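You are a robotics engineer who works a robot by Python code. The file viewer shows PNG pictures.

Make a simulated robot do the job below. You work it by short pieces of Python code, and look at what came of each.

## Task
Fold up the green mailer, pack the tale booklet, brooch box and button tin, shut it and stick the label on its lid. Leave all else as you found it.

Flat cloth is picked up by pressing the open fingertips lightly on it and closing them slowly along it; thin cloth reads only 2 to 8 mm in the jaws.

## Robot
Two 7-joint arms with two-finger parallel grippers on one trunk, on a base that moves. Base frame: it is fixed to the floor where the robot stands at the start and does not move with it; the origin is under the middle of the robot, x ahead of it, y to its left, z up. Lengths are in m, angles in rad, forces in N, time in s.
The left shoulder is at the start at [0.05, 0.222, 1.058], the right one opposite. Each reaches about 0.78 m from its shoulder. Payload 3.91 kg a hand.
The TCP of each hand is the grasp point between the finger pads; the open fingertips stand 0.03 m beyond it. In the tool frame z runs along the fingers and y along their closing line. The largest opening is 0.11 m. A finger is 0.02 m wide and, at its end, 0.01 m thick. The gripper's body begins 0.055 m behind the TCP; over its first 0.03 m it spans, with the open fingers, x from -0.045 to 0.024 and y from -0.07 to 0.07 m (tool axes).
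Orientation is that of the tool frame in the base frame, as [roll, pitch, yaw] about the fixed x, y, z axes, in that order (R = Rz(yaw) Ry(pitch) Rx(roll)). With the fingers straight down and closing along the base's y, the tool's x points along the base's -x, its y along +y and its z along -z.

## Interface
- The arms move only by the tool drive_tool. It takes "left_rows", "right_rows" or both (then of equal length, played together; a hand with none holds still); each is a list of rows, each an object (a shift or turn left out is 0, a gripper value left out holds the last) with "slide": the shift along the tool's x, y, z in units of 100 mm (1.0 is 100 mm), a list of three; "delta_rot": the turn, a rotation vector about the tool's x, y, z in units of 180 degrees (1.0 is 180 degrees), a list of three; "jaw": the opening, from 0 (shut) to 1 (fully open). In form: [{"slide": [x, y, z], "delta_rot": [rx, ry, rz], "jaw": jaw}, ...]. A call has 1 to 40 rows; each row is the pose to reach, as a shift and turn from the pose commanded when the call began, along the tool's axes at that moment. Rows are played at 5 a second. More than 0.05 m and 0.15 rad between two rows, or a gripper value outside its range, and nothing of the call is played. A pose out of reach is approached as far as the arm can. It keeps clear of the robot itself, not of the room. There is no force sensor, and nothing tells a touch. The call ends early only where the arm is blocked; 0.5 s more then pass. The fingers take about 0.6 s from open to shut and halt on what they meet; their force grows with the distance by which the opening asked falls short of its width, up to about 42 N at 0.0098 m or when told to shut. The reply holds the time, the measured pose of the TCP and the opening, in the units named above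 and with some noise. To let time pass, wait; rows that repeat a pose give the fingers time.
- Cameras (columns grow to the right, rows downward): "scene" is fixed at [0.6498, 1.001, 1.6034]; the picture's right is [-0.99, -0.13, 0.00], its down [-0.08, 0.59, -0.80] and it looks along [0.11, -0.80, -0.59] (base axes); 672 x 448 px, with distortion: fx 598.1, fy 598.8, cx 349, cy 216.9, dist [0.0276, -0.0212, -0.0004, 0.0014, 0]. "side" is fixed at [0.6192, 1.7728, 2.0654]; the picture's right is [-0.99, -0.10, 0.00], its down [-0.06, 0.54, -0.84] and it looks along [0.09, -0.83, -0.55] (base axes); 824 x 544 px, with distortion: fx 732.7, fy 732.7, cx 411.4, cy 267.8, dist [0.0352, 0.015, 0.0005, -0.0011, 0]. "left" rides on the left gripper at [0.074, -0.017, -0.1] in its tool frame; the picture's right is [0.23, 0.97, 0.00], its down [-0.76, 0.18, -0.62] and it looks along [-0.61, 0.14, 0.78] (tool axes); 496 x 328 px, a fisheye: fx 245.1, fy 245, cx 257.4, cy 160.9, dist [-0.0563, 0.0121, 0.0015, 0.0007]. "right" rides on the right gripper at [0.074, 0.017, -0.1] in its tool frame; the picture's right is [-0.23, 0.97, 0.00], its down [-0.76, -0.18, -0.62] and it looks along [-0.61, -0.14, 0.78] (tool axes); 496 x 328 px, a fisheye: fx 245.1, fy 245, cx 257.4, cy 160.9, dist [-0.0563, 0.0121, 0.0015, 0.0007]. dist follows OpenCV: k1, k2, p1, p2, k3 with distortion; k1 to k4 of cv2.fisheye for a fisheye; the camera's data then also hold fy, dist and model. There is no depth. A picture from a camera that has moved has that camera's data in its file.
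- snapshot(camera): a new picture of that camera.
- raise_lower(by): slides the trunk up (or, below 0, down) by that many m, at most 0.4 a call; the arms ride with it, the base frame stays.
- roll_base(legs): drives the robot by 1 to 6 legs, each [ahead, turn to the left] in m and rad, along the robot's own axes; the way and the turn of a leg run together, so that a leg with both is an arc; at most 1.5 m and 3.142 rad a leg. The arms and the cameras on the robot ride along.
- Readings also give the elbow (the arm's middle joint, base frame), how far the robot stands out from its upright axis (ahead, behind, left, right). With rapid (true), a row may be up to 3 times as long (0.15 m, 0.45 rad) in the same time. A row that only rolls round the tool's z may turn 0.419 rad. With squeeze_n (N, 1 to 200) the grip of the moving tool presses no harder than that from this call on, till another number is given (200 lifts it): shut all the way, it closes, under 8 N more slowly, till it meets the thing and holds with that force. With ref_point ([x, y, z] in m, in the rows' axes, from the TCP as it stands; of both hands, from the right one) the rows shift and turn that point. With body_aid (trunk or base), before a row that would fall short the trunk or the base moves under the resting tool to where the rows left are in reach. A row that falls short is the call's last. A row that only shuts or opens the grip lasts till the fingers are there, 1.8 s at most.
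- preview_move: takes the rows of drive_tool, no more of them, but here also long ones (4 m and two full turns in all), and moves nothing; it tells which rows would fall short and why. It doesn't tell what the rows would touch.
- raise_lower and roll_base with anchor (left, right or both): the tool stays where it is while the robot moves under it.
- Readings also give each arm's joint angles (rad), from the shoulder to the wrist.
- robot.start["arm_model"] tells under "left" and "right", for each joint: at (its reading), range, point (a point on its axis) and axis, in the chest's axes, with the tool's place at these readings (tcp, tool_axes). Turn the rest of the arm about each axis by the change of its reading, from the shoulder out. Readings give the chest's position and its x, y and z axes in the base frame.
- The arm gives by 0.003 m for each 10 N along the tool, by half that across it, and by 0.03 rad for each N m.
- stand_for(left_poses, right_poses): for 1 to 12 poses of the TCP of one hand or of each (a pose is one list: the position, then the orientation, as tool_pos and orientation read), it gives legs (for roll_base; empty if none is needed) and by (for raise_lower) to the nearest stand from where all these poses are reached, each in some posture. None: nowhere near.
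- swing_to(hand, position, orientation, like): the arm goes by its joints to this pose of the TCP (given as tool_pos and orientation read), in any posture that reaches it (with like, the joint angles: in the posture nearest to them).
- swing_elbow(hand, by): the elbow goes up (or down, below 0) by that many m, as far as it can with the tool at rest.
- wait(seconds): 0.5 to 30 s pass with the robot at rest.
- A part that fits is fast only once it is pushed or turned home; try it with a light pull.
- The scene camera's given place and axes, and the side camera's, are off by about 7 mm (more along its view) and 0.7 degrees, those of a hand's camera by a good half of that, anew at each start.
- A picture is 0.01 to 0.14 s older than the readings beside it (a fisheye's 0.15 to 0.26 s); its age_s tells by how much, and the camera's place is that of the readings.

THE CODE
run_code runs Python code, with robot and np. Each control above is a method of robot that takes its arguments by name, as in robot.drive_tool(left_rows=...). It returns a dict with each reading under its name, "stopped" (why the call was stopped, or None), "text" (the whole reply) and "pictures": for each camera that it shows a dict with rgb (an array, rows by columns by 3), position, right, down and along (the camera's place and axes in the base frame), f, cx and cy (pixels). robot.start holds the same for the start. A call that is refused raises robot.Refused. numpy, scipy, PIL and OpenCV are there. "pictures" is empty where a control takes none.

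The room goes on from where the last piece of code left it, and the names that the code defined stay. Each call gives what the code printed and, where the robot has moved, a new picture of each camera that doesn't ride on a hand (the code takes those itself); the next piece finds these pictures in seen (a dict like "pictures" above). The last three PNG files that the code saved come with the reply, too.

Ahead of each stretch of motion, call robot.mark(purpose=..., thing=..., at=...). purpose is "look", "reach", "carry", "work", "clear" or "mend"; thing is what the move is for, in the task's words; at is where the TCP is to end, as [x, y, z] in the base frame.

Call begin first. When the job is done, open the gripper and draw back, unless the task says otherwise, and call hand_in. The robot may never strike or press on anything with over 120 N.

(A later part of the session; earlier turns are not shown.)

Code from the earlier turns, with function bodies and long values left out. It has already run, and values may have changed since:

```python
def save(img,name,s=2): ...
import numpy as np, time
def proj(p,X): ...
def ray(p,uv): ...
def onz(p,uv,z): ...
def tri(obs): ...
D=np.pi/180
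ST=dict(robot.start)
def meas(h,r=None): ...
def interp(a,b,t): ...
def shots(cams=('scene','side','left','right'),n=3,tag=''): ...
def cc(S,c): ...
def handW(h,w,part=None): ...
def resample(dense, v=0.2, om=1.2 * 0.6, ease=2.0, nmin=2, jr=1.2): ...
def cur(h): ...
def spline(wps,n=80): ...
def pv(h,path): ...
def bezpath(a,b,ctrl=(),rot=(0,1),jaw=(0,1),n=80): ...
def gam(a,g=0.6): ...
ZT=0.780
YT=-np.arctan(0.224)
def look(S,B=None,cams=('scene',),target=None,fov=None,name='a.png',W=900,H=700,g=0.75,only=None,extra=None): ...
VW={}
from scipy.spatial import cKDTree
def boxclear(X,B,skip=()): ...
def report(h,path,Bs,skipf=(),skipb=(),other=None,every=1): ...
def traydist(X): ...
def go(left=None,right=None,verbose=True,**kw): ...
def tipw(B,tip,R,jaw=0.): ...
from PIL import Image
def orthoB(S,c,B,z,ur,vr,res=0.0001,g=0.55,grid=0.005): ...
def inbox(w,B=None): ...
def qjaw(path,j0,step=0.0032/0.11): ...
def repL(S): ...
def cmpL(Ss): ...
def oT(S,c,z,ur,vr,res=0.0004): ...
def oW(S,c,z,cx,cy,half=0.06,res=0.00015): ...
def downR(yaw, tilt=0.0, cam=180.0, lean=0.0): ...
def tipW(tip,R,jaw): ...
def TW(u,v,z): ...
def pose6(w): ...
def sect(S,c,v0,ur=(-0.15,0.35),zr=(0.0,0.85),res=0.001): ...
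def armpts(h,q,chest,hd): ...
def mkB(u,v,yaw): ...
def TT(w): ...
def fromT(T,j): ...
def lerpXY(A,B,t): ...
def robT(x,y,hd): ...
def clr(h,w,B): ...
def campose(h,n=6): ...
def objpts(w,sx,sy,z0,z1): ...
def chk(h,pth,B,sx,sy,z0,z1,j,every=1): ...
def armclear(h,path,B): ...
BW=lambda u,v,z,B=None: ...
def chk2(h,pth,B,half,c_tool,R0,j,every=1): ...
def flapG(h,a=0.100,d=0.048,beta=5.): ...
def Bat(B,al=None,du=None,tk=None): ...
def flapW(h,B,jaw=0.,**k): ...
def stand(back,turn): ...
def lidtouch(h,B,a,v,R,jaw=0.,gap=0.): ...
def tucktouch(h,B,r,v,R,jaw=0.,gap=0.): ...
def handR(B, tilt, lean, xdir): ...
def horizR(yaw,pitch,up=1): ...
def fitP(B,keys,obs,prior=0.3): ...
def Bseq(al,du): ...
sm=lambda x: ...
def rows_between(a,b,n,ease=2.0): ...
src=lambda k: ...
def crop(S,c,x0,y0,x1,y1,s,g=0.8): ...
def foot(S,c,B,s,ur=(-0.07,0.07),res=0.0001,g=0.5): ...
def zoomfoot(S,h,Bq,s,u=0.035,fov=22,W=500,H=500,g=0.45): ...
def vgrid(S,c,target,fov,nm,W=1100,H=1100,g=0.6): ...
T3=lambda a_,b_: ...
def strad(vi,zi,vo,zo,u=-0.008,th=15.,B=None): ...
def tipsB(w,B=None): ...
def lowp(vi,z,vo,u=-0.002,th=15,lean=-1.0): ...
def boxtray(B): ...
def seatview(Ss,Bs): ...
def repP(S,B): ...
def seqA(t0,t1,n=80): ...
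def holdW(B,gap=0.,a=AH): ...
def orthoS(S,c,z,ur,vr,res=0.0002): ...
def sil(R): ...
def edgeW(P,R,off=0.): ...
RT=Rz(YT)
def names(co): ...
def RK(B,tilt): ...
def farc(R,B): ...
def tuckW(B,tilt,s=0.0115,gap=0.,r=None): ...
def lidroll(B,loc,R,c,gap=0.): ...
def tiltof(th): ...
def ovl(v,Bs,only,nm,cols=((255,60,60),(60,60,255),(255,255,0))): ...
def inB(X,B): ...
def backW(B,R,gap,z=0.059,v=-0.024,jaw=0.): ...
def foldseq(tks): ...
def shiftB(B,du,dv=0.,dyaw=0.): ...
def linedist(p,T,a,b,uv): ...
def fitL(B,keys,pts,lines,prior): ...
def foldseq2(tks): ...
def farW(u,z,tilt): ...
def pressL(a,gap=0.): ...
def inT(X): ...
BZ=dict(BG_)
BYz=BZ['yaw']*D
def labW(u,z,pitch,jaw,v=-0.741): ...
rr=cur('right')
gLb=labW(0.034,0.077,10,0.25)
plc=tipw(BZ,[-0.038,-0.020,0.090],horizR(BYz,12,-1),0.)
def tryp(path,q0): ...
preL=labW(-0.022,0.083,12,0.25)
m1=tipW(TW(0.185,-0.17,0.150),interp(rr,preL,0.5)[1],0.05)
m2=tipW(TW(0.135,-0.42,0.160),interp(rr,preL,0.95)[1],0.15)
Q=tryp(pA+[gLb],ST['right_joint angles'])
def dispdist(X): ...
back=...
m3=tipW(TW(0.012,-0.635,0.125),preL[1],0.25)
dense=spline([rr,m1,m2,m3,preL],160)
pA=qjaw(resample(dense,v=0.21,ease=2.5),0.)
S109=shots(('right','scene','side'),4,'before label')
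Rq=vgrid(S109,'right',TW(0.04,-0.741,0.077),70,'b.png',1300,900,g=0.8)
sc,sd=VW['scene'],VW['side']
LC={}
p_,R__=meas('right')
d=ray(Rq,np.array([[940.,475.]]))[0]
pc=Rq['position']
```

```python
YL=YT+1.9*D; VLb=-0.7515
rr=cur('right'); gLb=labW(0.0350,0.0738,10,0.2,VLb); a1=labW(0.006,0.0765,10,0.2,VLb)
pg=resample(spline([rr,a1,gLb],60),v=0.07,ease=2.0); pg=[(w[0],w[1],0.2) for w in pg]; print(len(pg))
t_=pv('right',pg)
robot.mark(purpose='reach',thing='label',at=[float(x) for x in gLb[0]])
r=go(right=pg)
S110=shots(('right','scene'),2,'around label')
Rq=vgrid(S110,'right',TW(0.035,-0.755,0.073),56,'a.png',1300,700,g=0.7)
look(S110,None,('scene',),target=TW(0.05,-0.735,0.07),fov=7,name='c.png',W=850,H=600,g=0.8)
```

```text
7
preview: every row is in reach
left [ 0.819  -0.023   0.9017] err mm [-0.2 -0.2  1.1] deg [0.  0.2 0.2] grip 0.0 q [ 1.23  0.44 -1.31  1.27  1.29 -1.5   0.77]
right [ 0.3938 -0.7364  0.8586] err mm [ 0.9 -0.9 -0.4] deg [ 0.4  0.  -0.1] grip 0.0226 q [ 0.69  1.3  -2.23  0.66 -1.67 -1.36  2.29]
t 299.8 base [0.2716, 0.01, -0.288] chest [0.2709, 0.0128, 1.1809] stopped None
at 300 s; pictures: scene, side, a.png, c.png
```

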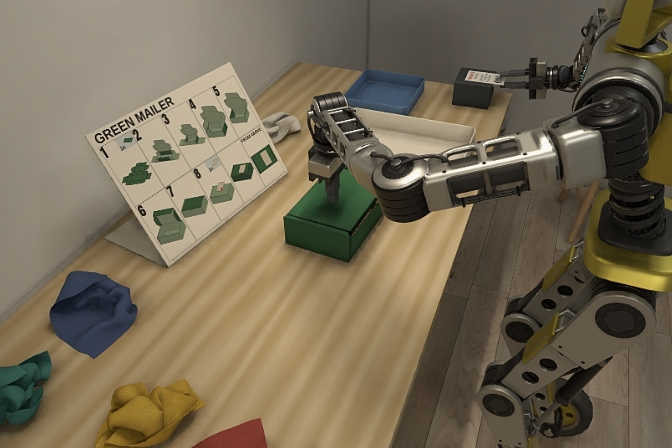

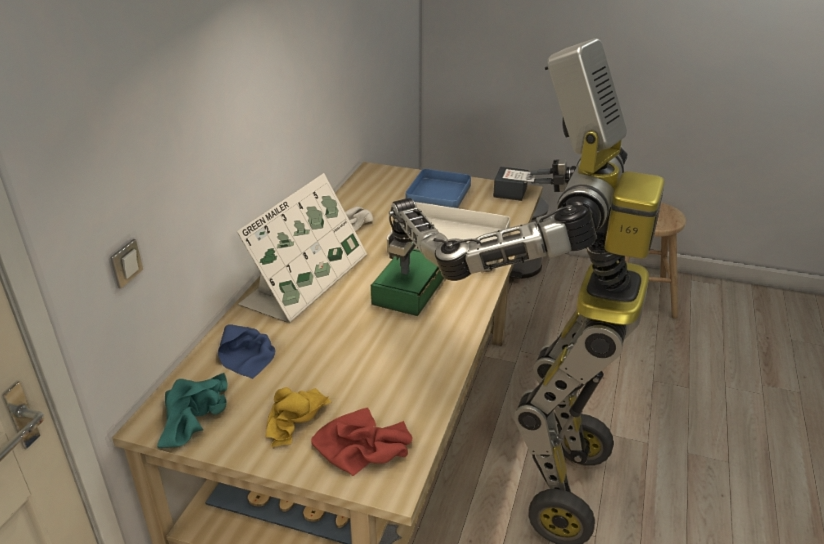

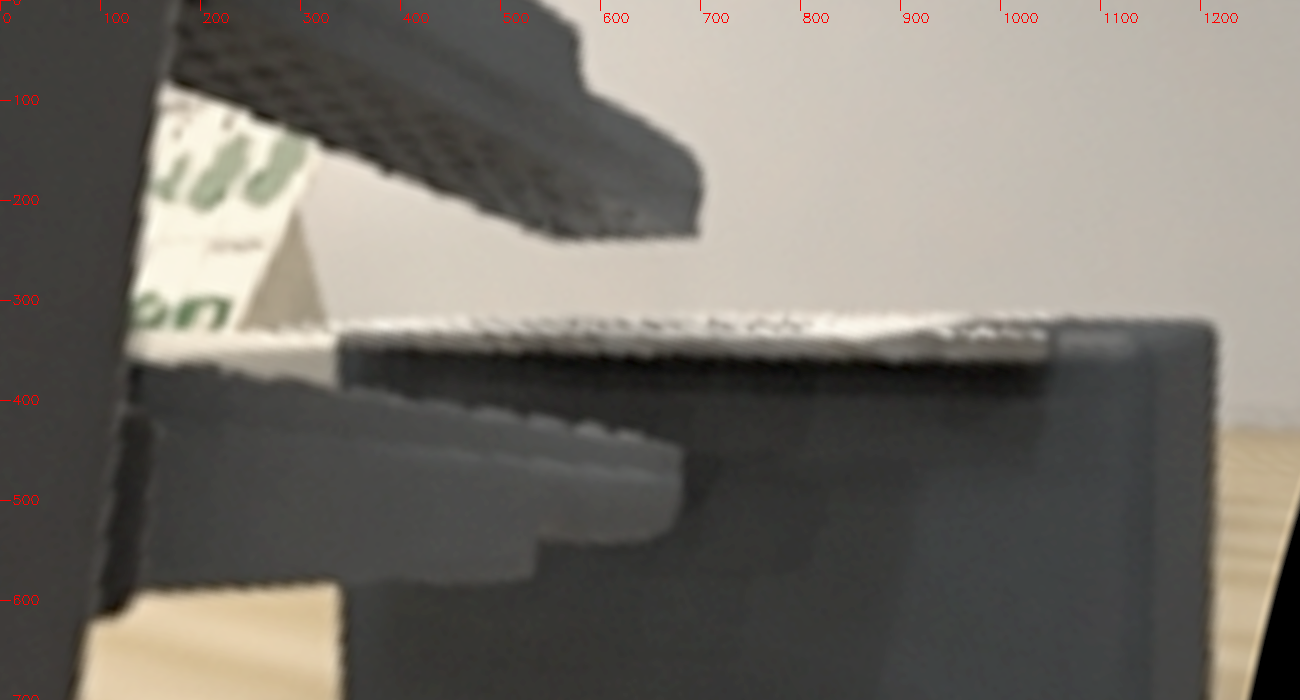

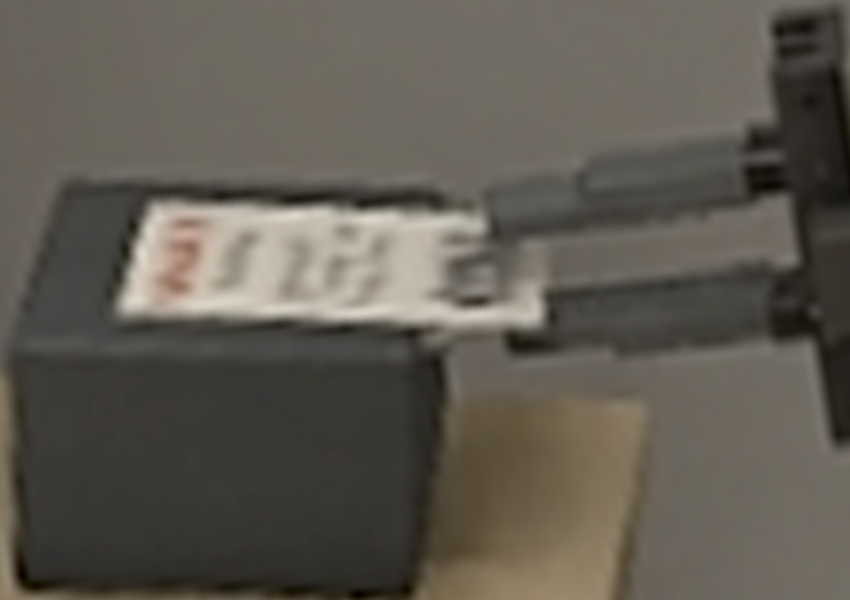

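```python
def peelW(h): return labW(0.035+0.28*h,0.0738+h,np.interp(h,[0,0.03,0.07],[10,22,28]),0.,VLb)
g=cur('right')
robot.mark(purpose='work',thing='label',at=[float(x) for x in peelW(0.022)[0]])
r=go(right=[(g[0],g[1],0.)],squeeze_n=15)
pp=resample([peelW(h) for h in np.linspace(0,0.022,20)],v=0.04,om=0.4,ease=1.2); print(len(pp))
r=go(right=pp)
S111=shots(('right','scene','side'),2,'peel 22')
Rq=vgrid(S111,'right',TW(0.06,-0.755,0.08),56,'a.png',1300,700,g=0.7)
look(S111,None,('scene','side'),target=TW(0.05,-0.735,0.07),fov=7,name='c.png',W=850,H=600,g=0.8)
```

```text
left [ 0.8202 -0.0208  0.9013] err mm [1.  2.  0.7] deg [0.  0.1 0.2] grip 0.0 q [ 1.23  0.44 -1.31  1.27  1.29 -1.5   0.77]
right [ 0.394  -0.7358  0.8624] err mm [ 1.1 -0.3  3.4] deg [-0.2 -0.9 -0.1] grip 0.0 q [ 0.69  1.3  -2.22  0.66 -1.66 -1.37  2.28]
t 301.2 base [0.2716, 0.01, -0.288] chest [0.2706, 0.0126, 1.1815] stopped None
5
left [ 0.8201 -0.0216  0.9005] err mm [ 0.9  1.2 -0.1] deg [0.  0.2 0.2] grip 0.0 q [ 1.23  0.44 -1.31  1.27  1.29 -1.5   0.77]
right [ 0.3998 -0.7366  0.8852] err mm [-0.2  0.4 -0.3] deg [-0.1 -0.   0.1] grip 0.0 q [ 1.01  1.51 -2.21  0.92 -2.08 -1.06  2.33]
t 302.8 base [0.2716, 0.01, -0.288] chest [0.2714, 0.0118, 1.1805] stopped None
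at 303 s; pictures: scene, side, a.png, c.png
```

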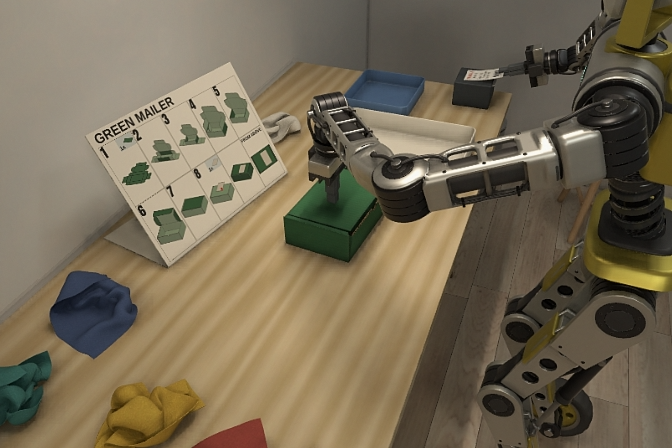

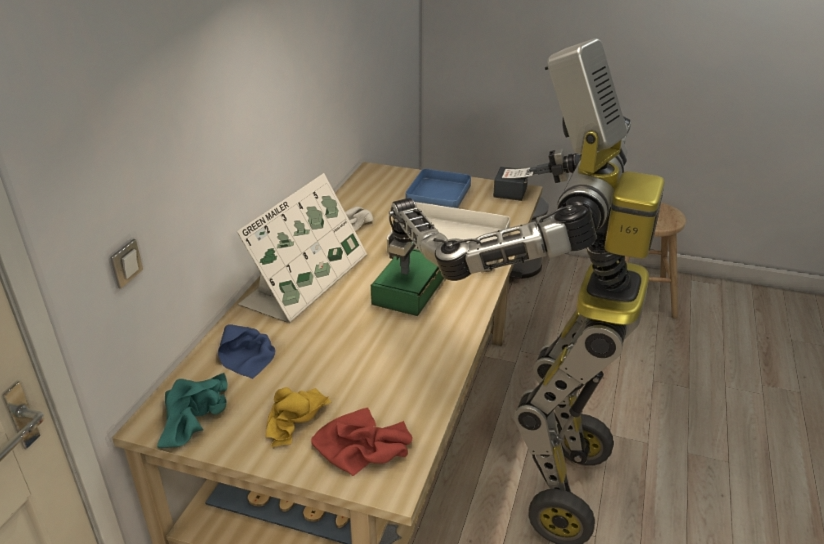

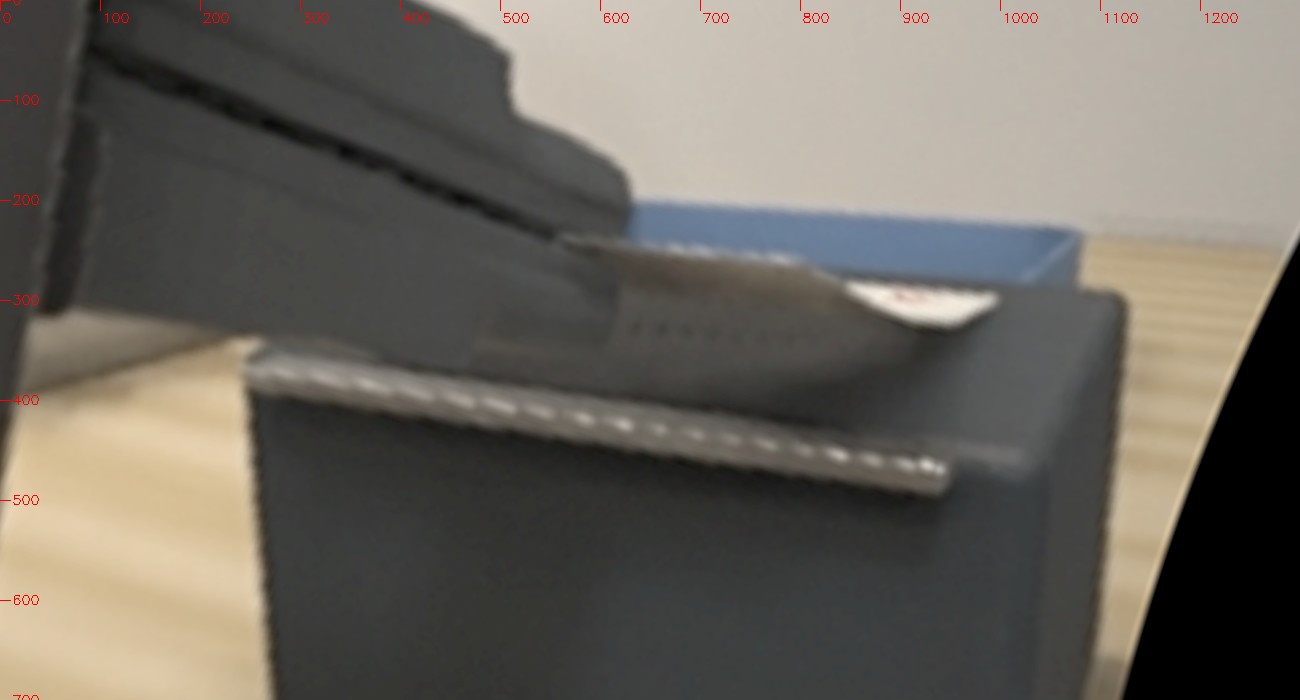

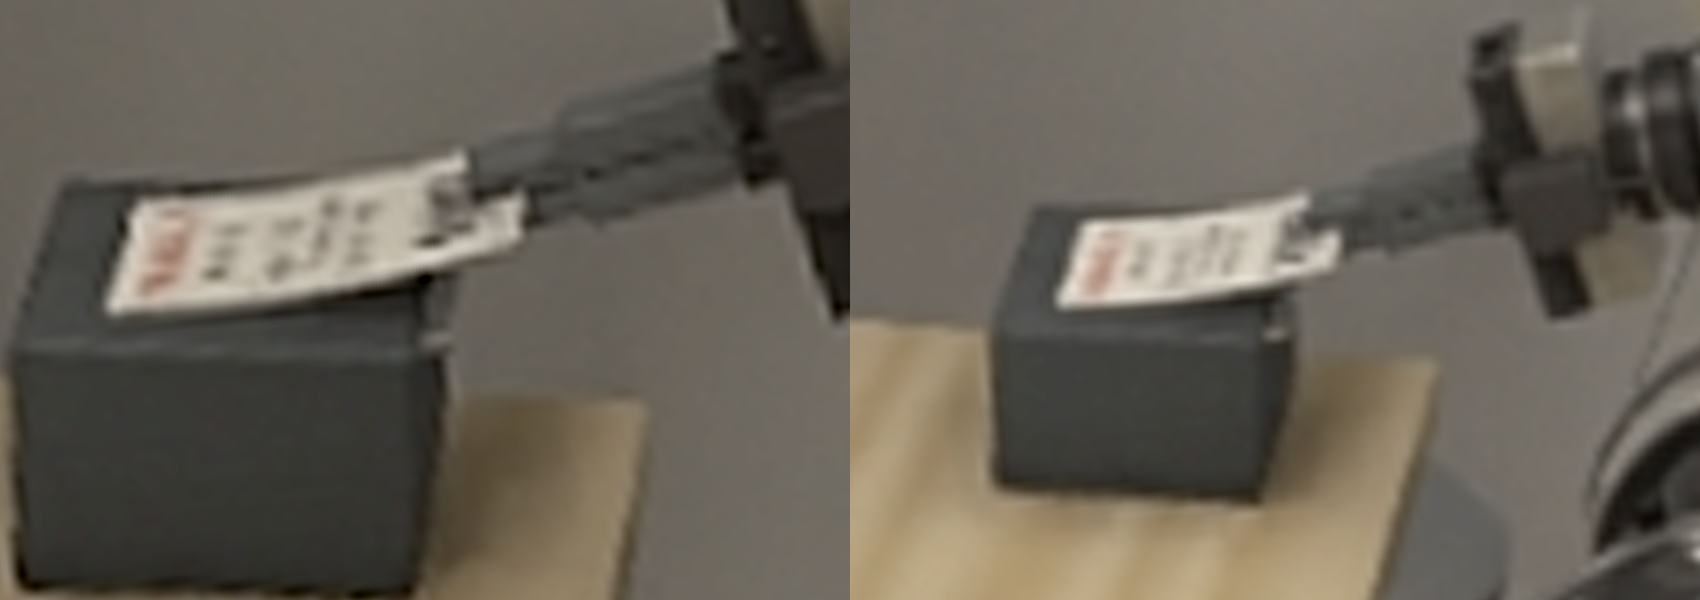

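```python
g=cur('right'); top=labW(0.052,0.170,14,0.,VLb+0.012)
pp=resample(spline([g,peelW(0.05),labW(0.053,0.148,20,0.,VLb+0.003),top],80),v=0.08,om=0.4,ease=2.0); print(len(pp))
robot.mark(purpose='carry',thing='label',at=[float(x) for x in top[0]])
r=go(right=pp)
S112=shots(('right','scene','side'),4,'label lifted')
Rq=vgrid(S112,'right',TW(0.08,-0.745,0.14),64,'a.png',1200,1000,g=0.7)
look(S112,None,('scene','side'),target=TW(0.07,-0.735,0.11),fov=8,name='c.png',W=850,H=800,g=0.8)
```

```text
7
left [ 0.8201 -0.0217  0.9004] err mm [ 0.9  1.1 -0.2] deg [0.  0.2 0.2] grip 0.0 q [ 1.23  0.44 -1.31  1.27  1.29 -1.5   0.77]
right [ 0.4121 -0.7278  0.9556] err mm [-0.4 -0.2 -1.7] deg [-0.  -0.2 -0. ] grip 0.0 q [ 1.18  1.74 -2.03  1.16 -2.36 -0.9   2.4 ]
t 304.6 base [0.2716, 0.01, -0.288] chest [0.2714, 0.0117, 1.1805] stopped None
at 305 s; pictures: scene, side, a.png, c.png
```

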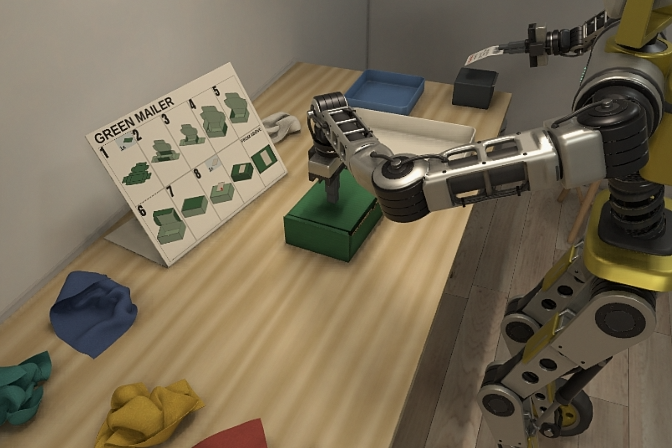

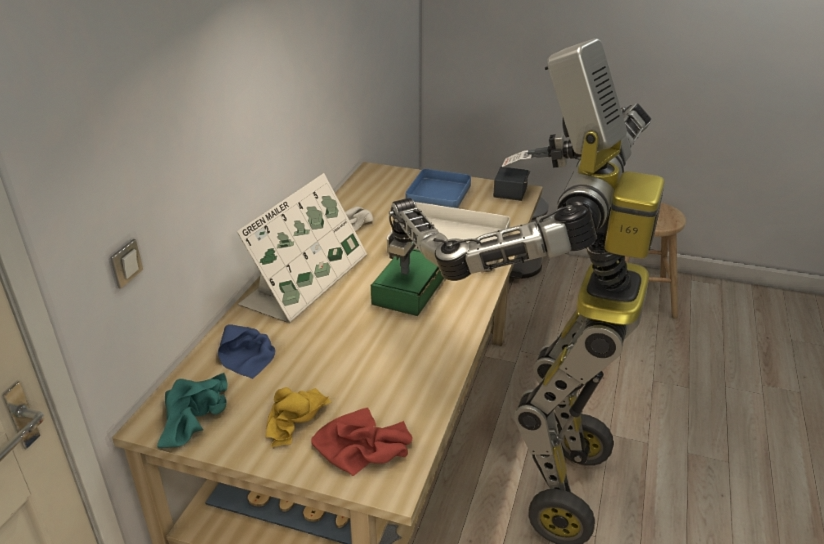

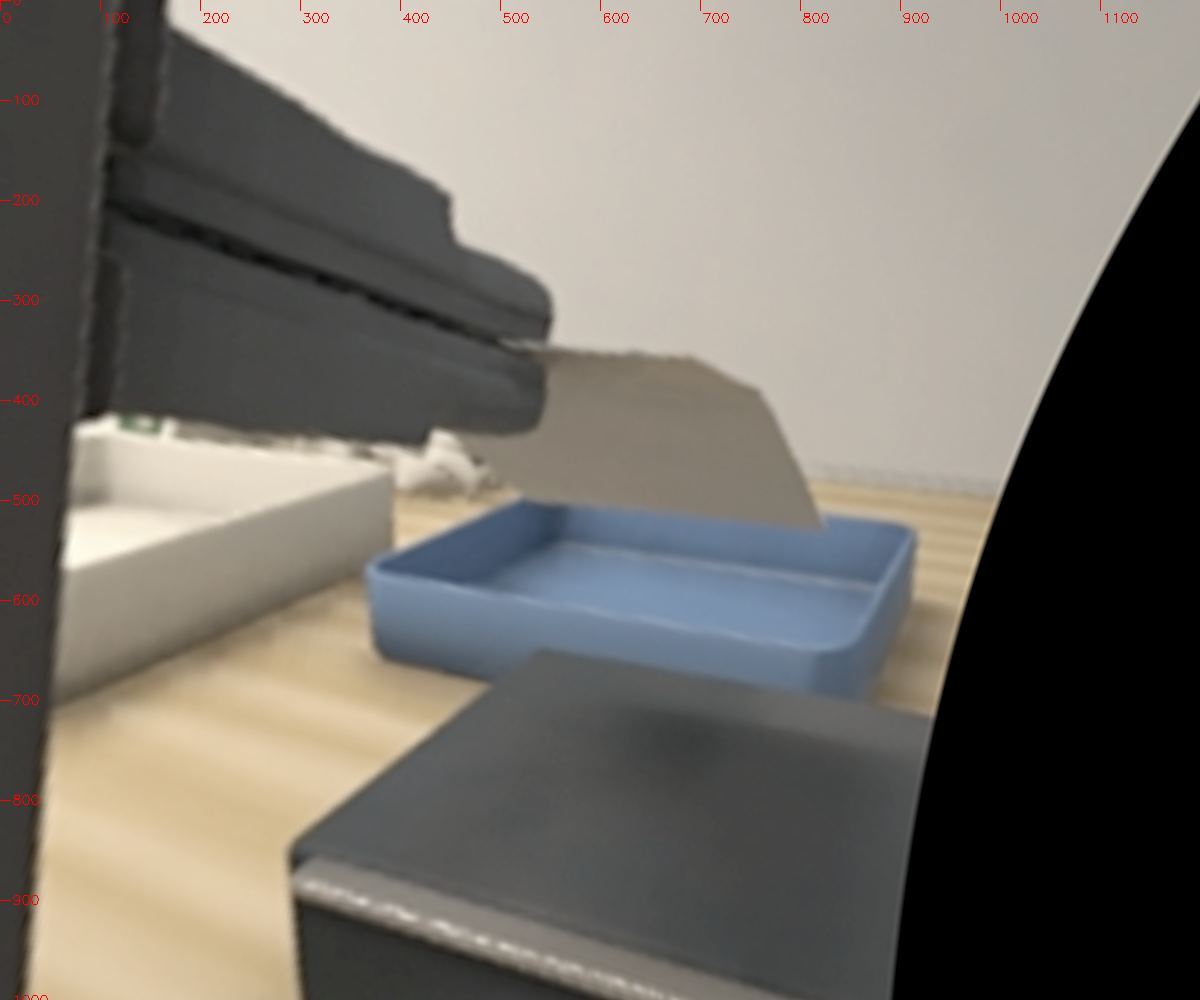

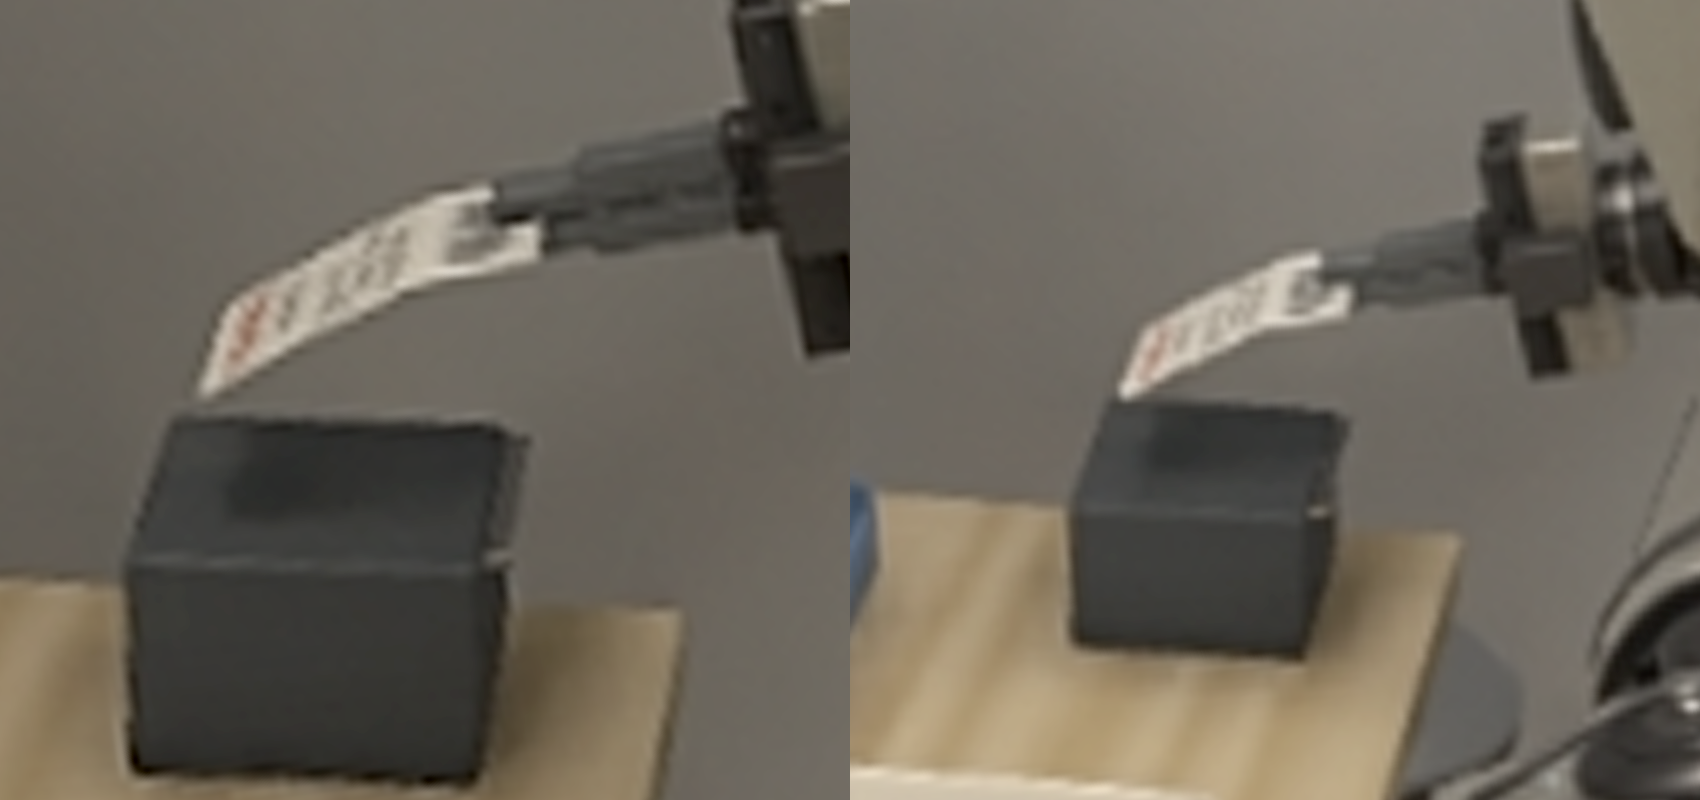

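```python
sc,sd=VW['scene'],VW['side']; p_,R__=meas('right'); LT={}
for nm,a_,b_,c_ in(('nearR',(693,358),(494,183),(470,251)),('farR',(825,530),(230,297),(293,322)),('farL',(520,499),(201,399),(270,398))):
    X,e=tri([(Rq,np.array(a_,float)),(sc,np.array(b_,float)),(sd,np.array(c_,float))]); LT[nm]=R__.T@(X-p_); print(nm,inT(X),(LT[nm]*1e3).round(1),e)
print('tip',inT(p_+0.03*R__[:,2]))
# near edge lies in the finger plane (tool y=0)
for nm,cam,uv in(('nearR',Rq,(693,358)),('edge at finger',Rq,(503,343)),('kink',Rq,(760,390)),('nearL',sc,(541,258)),('nearR',sc,(494,183))):
    d=R__.T@ray(cam,np.array([uv],float))[0]; o=R__.T@(cam['position']-p_); print(nm,((o-d*o[1]/d[1])*1e3).round(1))
print('dispFL',inT(onz(sc,np.array([(480,785)],float),ZT)))
```

```text
nearR [[  53.7 -771.6  169.1]] [31.8 -0.8 30.8] [array([-0.2, -0.3]), array([-4., -1.]), array([2.7, 0.8])]
farR [[ 137.1 -775.6  125. ]] [ 38.6  22.2 122.1] [array([ 3. , -6.3]), array([-2.2,  1.7]), array([2.4, 2.2])]
farL [[ 134.6 -697.1  123.4]] [-40.   23.7 122.6] [array([-0. ,  0.2]), array([-0.9, -1.6]), array([0.6, 1. ])]
tip [[  51.7 -739.8  168.5]]
nearR [33.6  0.  25.3]
edge at finger [ 8.5  0.  17.8]
kink [35.2  0.  58.7]
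nearL [-43.8   0.   10. ]
nearR [32.6  0.  29.8]
dispFL [[  48.1 -691.6    0. ]]
at 305 s; pictures: none, as the robot has not moved
```

```python
ZL=0.0715   # lid's top as the fingers feel it (box frame)
print('lid top world',BZ['z']+ZL-ZT)
def layW(u,h,pitch,jaw=0.,v=-0.0205): return tipw(BZ,[u,v,ZL+h],horizR(BYz,pitch,-1),jaw)
g=cur('right'); hov=layW(-0.027,0.057,14)
m1=tipW(TW(0.140,-0.43,0.180),horizR(YT-0.02,14,-1),0.); m2=layW(-0.036,0.088,14,0.,-0.115)
pC=resample(spline([g,m1,m2,hov],160),v=0.19,ease=3.0); print(len(pC))
Q=tryp(pC,ST['right_joint angles'])
report('right',pC[8:],BZ,other=[cur('left')],every=2)
def labpts(w): 
    P_=np.array([[x,y,z] for x in np.linspace(-0.04,0.039,5) for y,z in((0,0.012),(0,0.045),(0.011,0.084),(0.023,0.122))]); return P_@w[1].T+w[0]
LH=handW('left',cur('left')); tr=cKDTree(LH)
print([(int(min(boxclear(labpts(w),BZ).values())*1e3),int(traydist(labpts(w)).min()*1e3),int(tr.query(labpts(w))[0].min()*1e3)) for w in pC[6:]])
print(inB(labpts(hov)[[3,19]],BZ),inbox(cur('left'),BZ)); pv('right',pC)
```

```text
lid top world 0.07482633544281536
23
[ 1.18  1.76 -2.01  1.21 -2.37 -0.87  2.4 ] 0.0 [0.5]
[ 1.22  1.84 -1.98  1.47 -2.32 -0.68  2.26] 0.0 [0.46]
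[ 1.38  1.91 -2.05  1.78 -2.12 -0.45  1.94] 0.0001 [0.4]
[ 1.54  1.91 -2.18  2.02 -1.5  -0.34  1.25] 0.0002 [0.35]
[ 1.43  1.76 -2.14  2.2  -0.93 -0.57  0.7 ] 0.0001 [0.3]
[ 1.4   1.52 -2.15  2.32 -0.68 -0.88  0.47] 0.0 [0.27]
[ 1.36  1.21 -2.12  2.35 -0.52 -1.2   0.39] 0.0 [0.26]
[ 1.3   0.89 -2.03  2.29 -0.38 -1.45  0.34] 0.0 [0.28]
[ 1.25  0.6  -1.94  2.16 -0.28 -1.61  0.3 ] 0.0 [0.31]
[ 1.2   0.33 -1.88  1.96 -0.21 -1.69  0.28] 0.0 [0.36]
[ 1.15  0.11 -1.86  1.72 -0.2  -1.67  0.28] 0.0 [0.41]
[ 1.12  0.04 -1.86  1.61 -0.2  -1.65  0.29] 0.0 [0.43]
[ 1.12  0.04 -1.86  1.61 -0.2  -1.65  0.29] 0.00020193885650997696 [0.15 0.16 0.1  0.16 0.41 0.17 0.43]
 0 fing outR 359 body outR 352 table 142 tray 77 wr 0.30 hand 453
 2 fing outR 289 body outR 282 table 142 tray 77 wr 0.27 hand 379
 4 fing outR 220 body outR 214 table 140 tray 75 wr 0.26 hand 306
 6 fing outR 155 body outR 153 table 137 tray 72 wr 0.28 hand 233
 8 fing spR 100 body front 98 table 132 tray 67 wr 0.31 hand 159
10 fing spR 75 body front 73 table 124 tray 73 wr 0.36 hand 86
12 fing lid 56 body front 56 table 105 tray 86 wr 0.41 hand 36
14 fing lid 45 body front 49 table 94 tray 90 wr 0.43 hand 21
[(386, 77, 491), (350, 69, 455), (315, 70, 419), (280, 70, 383), (245, 70, 348), (210, 69, 312), (175, 68, 276), (141, 66, 240), (108, 64, 204), (78, 62, 168), (54, 59, 131), (45, 56, 96), (40, 53, 62), (32, 65, 36), (22, 83, 34), (13, 96, 16), (10, 101, 11)]
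[[ 56.7  19.5  83.9]
 [ 56.7 -59.5  83.9]] [-2.5 42.5 87.4]
preview: every row is in reach
at 305 s; pictures: scene, side
```

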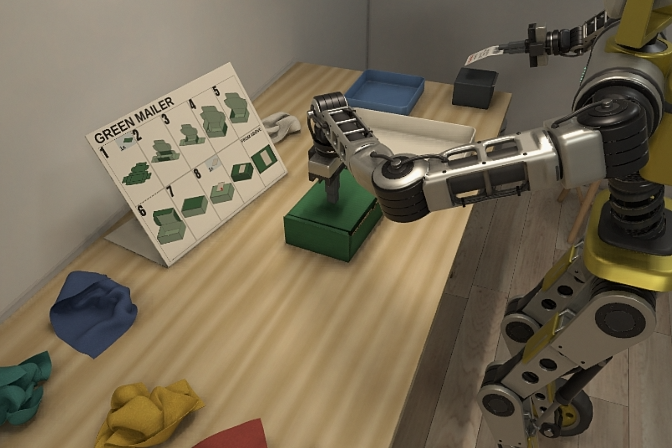

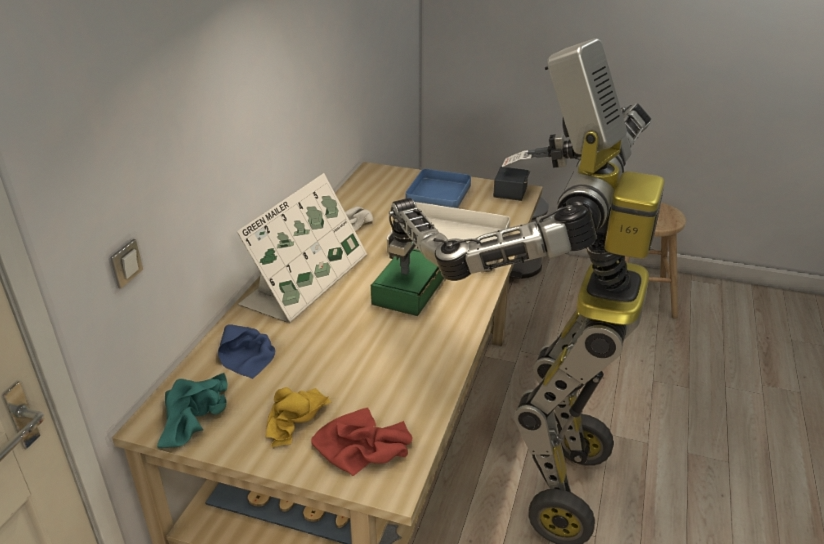

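```python
RP=handR(BZ,2,2,[-1,0,0])
def dabW(u,v,h,jaw=0.,R=None): return tipw(BZ,[u,v,ZL+h],RP if R is None else R,jaw)
hov=layW(-0.027,0.060,14)
m1=tipW(TW(0.140,-0.43,0.176),horizR(YT-0.02,11,-1),0.); m2=layW(-0.036,0.090,13,0.,-0.115)
pC=resample(spline([g,m1,m2,hov],160),v=0.19,ease=3.0)
l=cur('left'); lw=dabW(0.036,0.050,0.030); pl=[l]*8+resample(spline([l,lw]),v=0.05)
report('right',pC[-3:],BZ,other=[lw]); pv('left',pl)
robot.mark(purpose='carry',thing='label',at=[float(x) for x in hov[0]])
r=go(left=pl,right=pC)
S113=shots(('left','right','scene','side'),4,'label hover')
Lq=vgrid(S113,'left',BW(0.01,-0.01,0.08,BZ),100,'a.png',1300,1000,g=0.7)
Rq=vgrid(S113,'right',BW(0.0,-0.02,0.09,BZ),80,'b.png',1300,900,g=0.7)
look(S113,None,('scene','side'),target=BW(-0.01,0.0,0.08,BZ),fov=13,name='c.png',W=850,H=700,g=0.7)
```

```text
0 fing lid 60 body front 57 table 108 tray 89 wr 0.41 hand 56
 1 fing lid 51 body front 52 table 100 tray 91 wr 0.43 hand 49
 2 fing lid 48 body front 51 table 97 tray 92 wr 0.43 hand 49
preview: every row is in reach
left [ 0.8567 -0.0285  0.9156] err mm [-0.9  0.3  0.8] deg [-0.1  0.2 -0.1] grip 0.0 q [ 1.3   0.33 -1.31  1.02  1.28 -1.53  0.65]
right [ 0.7482 -0.0685  0.9225] err mm [-1.   0.9  0.4] deg [0.  0.  0.1] grip 0.0 q [ 1.09  0.05 -1.82  1.62 -0.23 -1.65  0.24]
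t 309.7 base [0.2716, 0.01, -0.288] chest [0.2714, 0.0117, 1.181] stopped None
at 310 s; pictures: scene, side, a.png, b.png, c.png
```

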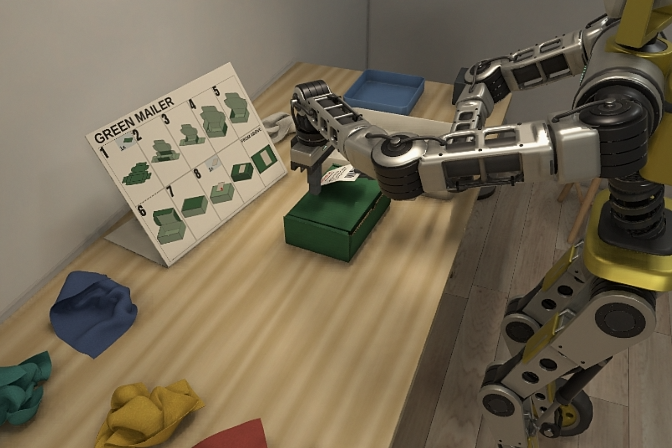

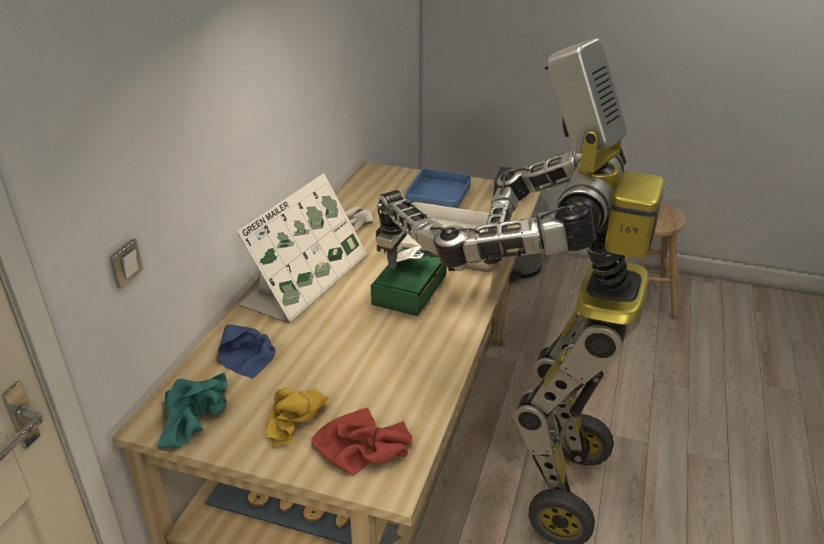

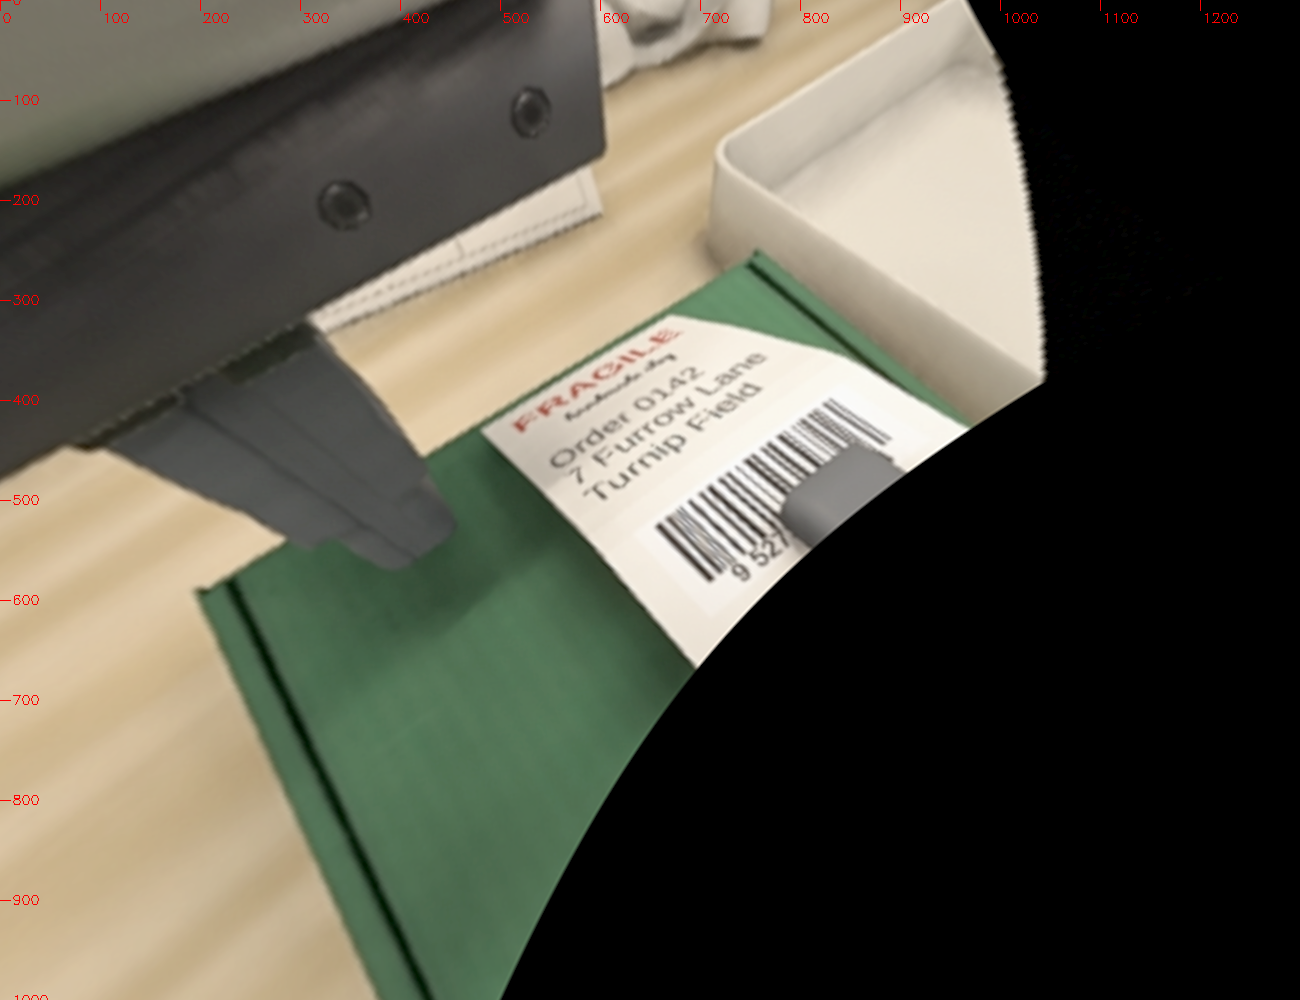

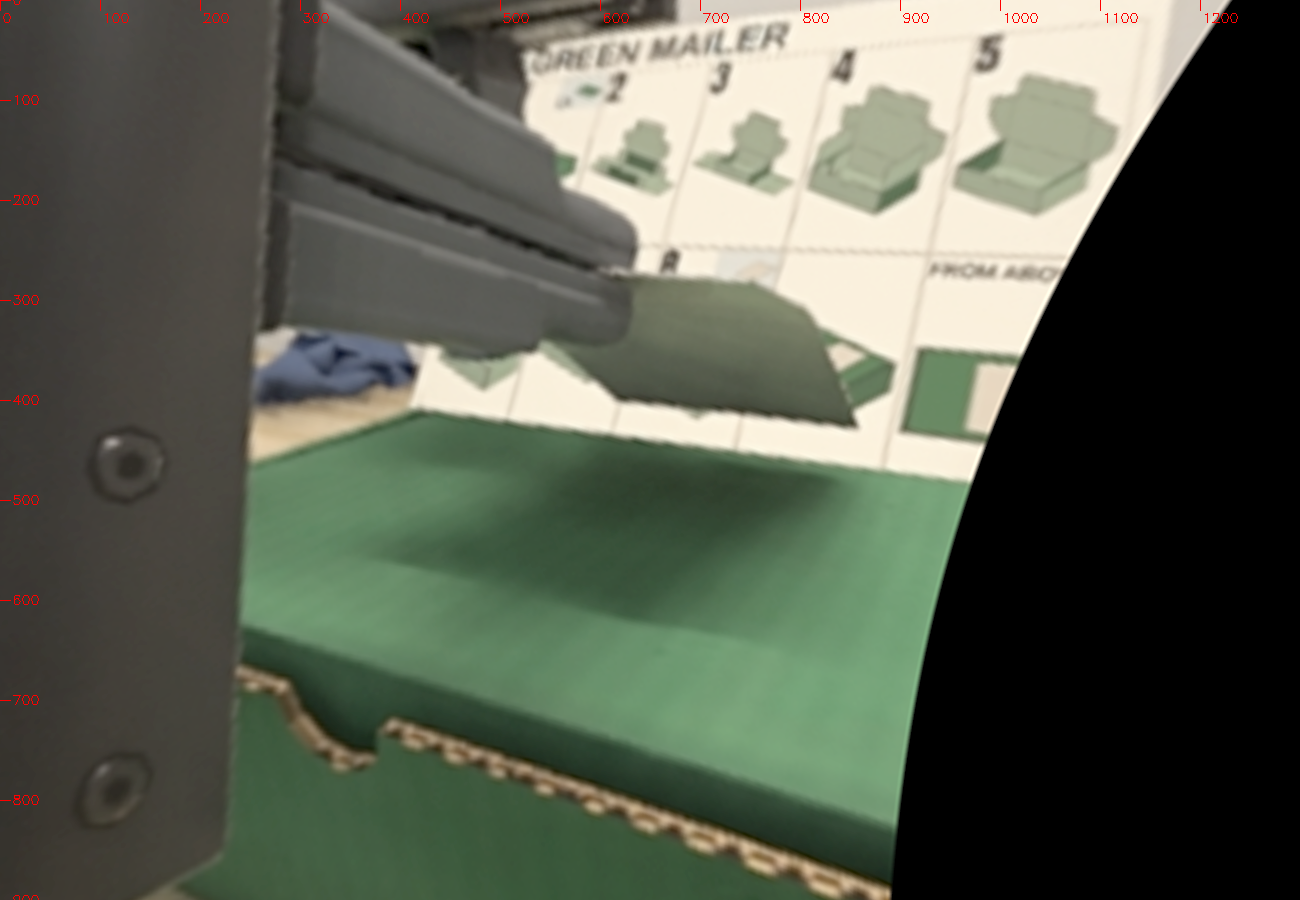

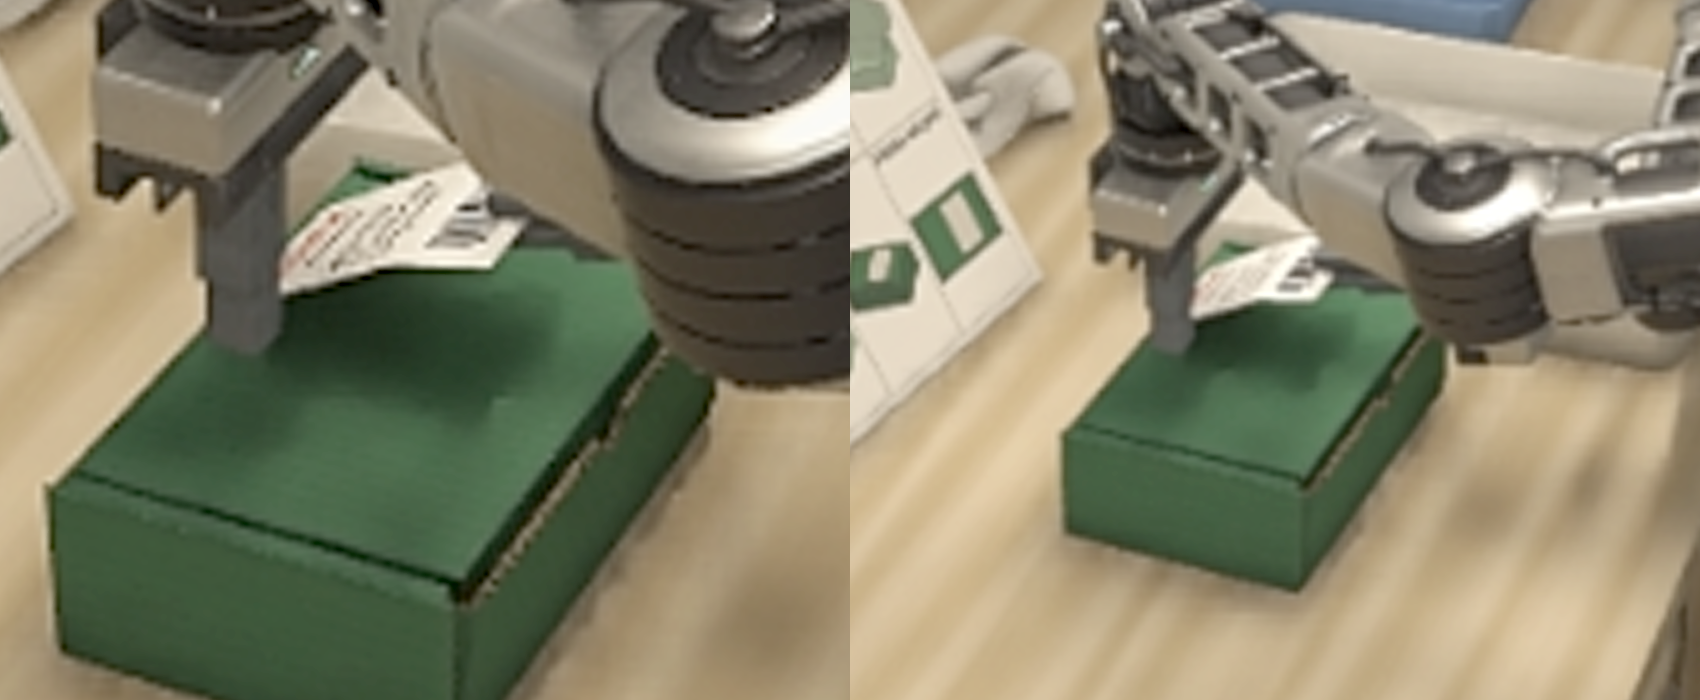

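```python
for nm,a_,b_ in(('farL',(481,430),(617,399)),('farR',(673,316),(858,427)),('box BL',(196,591),(420,408))):
    X,e=tri([(Lq,np.array(a_,float)),(Rq,np.array(b_,float))]); print(nm,inB(X,BZ),e)
print('box corners',inB(onz(Lq,np.array([(196,591),(759,250),(229,580),(749,262)],float),BZ['z']+0.072),BZ))
print('lid front edge',inB(onz(Rq,np.array([(250,626),(890,828)],float),BZ['z']+0.072),BZ),'back',inB(onz(Rq,np.array([(430,410),(965,482)],float),BZ['z']+0.072),BZ))
print('notch',inB(onz(Rq,np.array([(287,684),(388,720),(880,888)],float),BZ['z']+0.0705),BZ))
print(inB(meas('right')[0]+0.03*meas('right')[1][:,2],BZ))
```

```text
farL [[61.  19.2 84.7]] [array([-0.6,  2.1]), array([ 1.9, -1. ])]
farR [[ 58.6 -58.4  85.6]] [array([-1.2,  3.1]), array([ 3.3, -2.4])]
box BL [[ 79.4 118.5  66.2]] [array([-0. ,  0.1]), array([ 0.1, -0. ])]
box corners [[  75.2  115.6   72. ]
 [  74.2 -118.8   72. ]
 [  72.3  106.4   72. ]
 [  71.8 -110.9   72. ]]
lid front edge [[-74.2  25.6  72. ]
 [-74.9 -86.8  72. ]] back [[ 61.3  97.7  72. ]
 [ 61.1 -87.   72. ]]
notch [[-82.8   6.9  70.5]
 [-83.  -14.6  70.5]
 [-82.9 -87.   70.5]]
[[-28.3 -19.9 131.9]]
at 310 s; pictures: none, as the robot has not moved
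```

```python
def layW(u,h,pitch,jaw=0.,v=-0.023): return tipw(BZ,[u,v,ZL+h],horizR(BYz+0.8*D,pitch,-1),jaw)
g=cur('right')
dense=spline([g,layW(-0.0297,0.048,14),layW(-0.0355,0.035,14),layW(-0.0387,0.025,13.5),layW(-0.0407,0.0145,13)],100)
pR=resample(dense,v=0.035,ease=2.0); print(len(pR))
l=cur('left'); lh=dabW(0.043,-0.022,0.013)
pl=[l]*4+resample(bezpath(l,lh,[dabW(0.043,-0.015,0.032)[0]]),v=0.07,ease=1.5); print(len(pl))
report('right',pR[-1:],BZ,other=[lh]); pv('left',pl)
robot.mark(purpose='carry',thing='label',at=[float(x) for x in pR[-1][0]])
r=go(left=pl,right=pR)
S114=shots(('left','right','scene','side'),4,'label laid')
Image.fromarray(orthoB(S114,'left',BZ,0.072,(-0.085,0.085),(-0.125,0.125),0.00022,0.7,0.01)).save('a.png')
Rq=vgrid(S114,'right',BW(0.0,-0.02,0.08,BZ),70,'b.png',1300,700,g=0.7)
look(S114,None,('scene','side'),target=BW(-0.01,0.0,0.08,BZ),fov=13,name='c.png',W=850,H=700,g=0.7)
```

```text
9
12
 0 fing lid 3 body front 51 table 50 tray 61 wr 0.45 hand 70
preview: every row is in reach
left [ 0.8424 -0.1004  0.8984] err mm [-0.2 -0.9  0.6] deg [-0.1  0.2 -0.1] grip 0.0 q [ 1.3   0.09 -1.32  0.8   1.23 -1.49  0.66]
right [ 0.7355 -0.067   0.8763] err mm [0.3 1.  0.2] deg [ 0.4 -0.   0. ] grip 0.0 q [ 1.02  0.03 -1.91  1.55 -0.31 -1.62  0.34]
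t 312.5 base [0.2716, 0.01, -0.288] chest [0.2709, 0.0123, 1.1795] stopped None
at 312 s; pictures: scene, side, a.png, b.png, c.png
```

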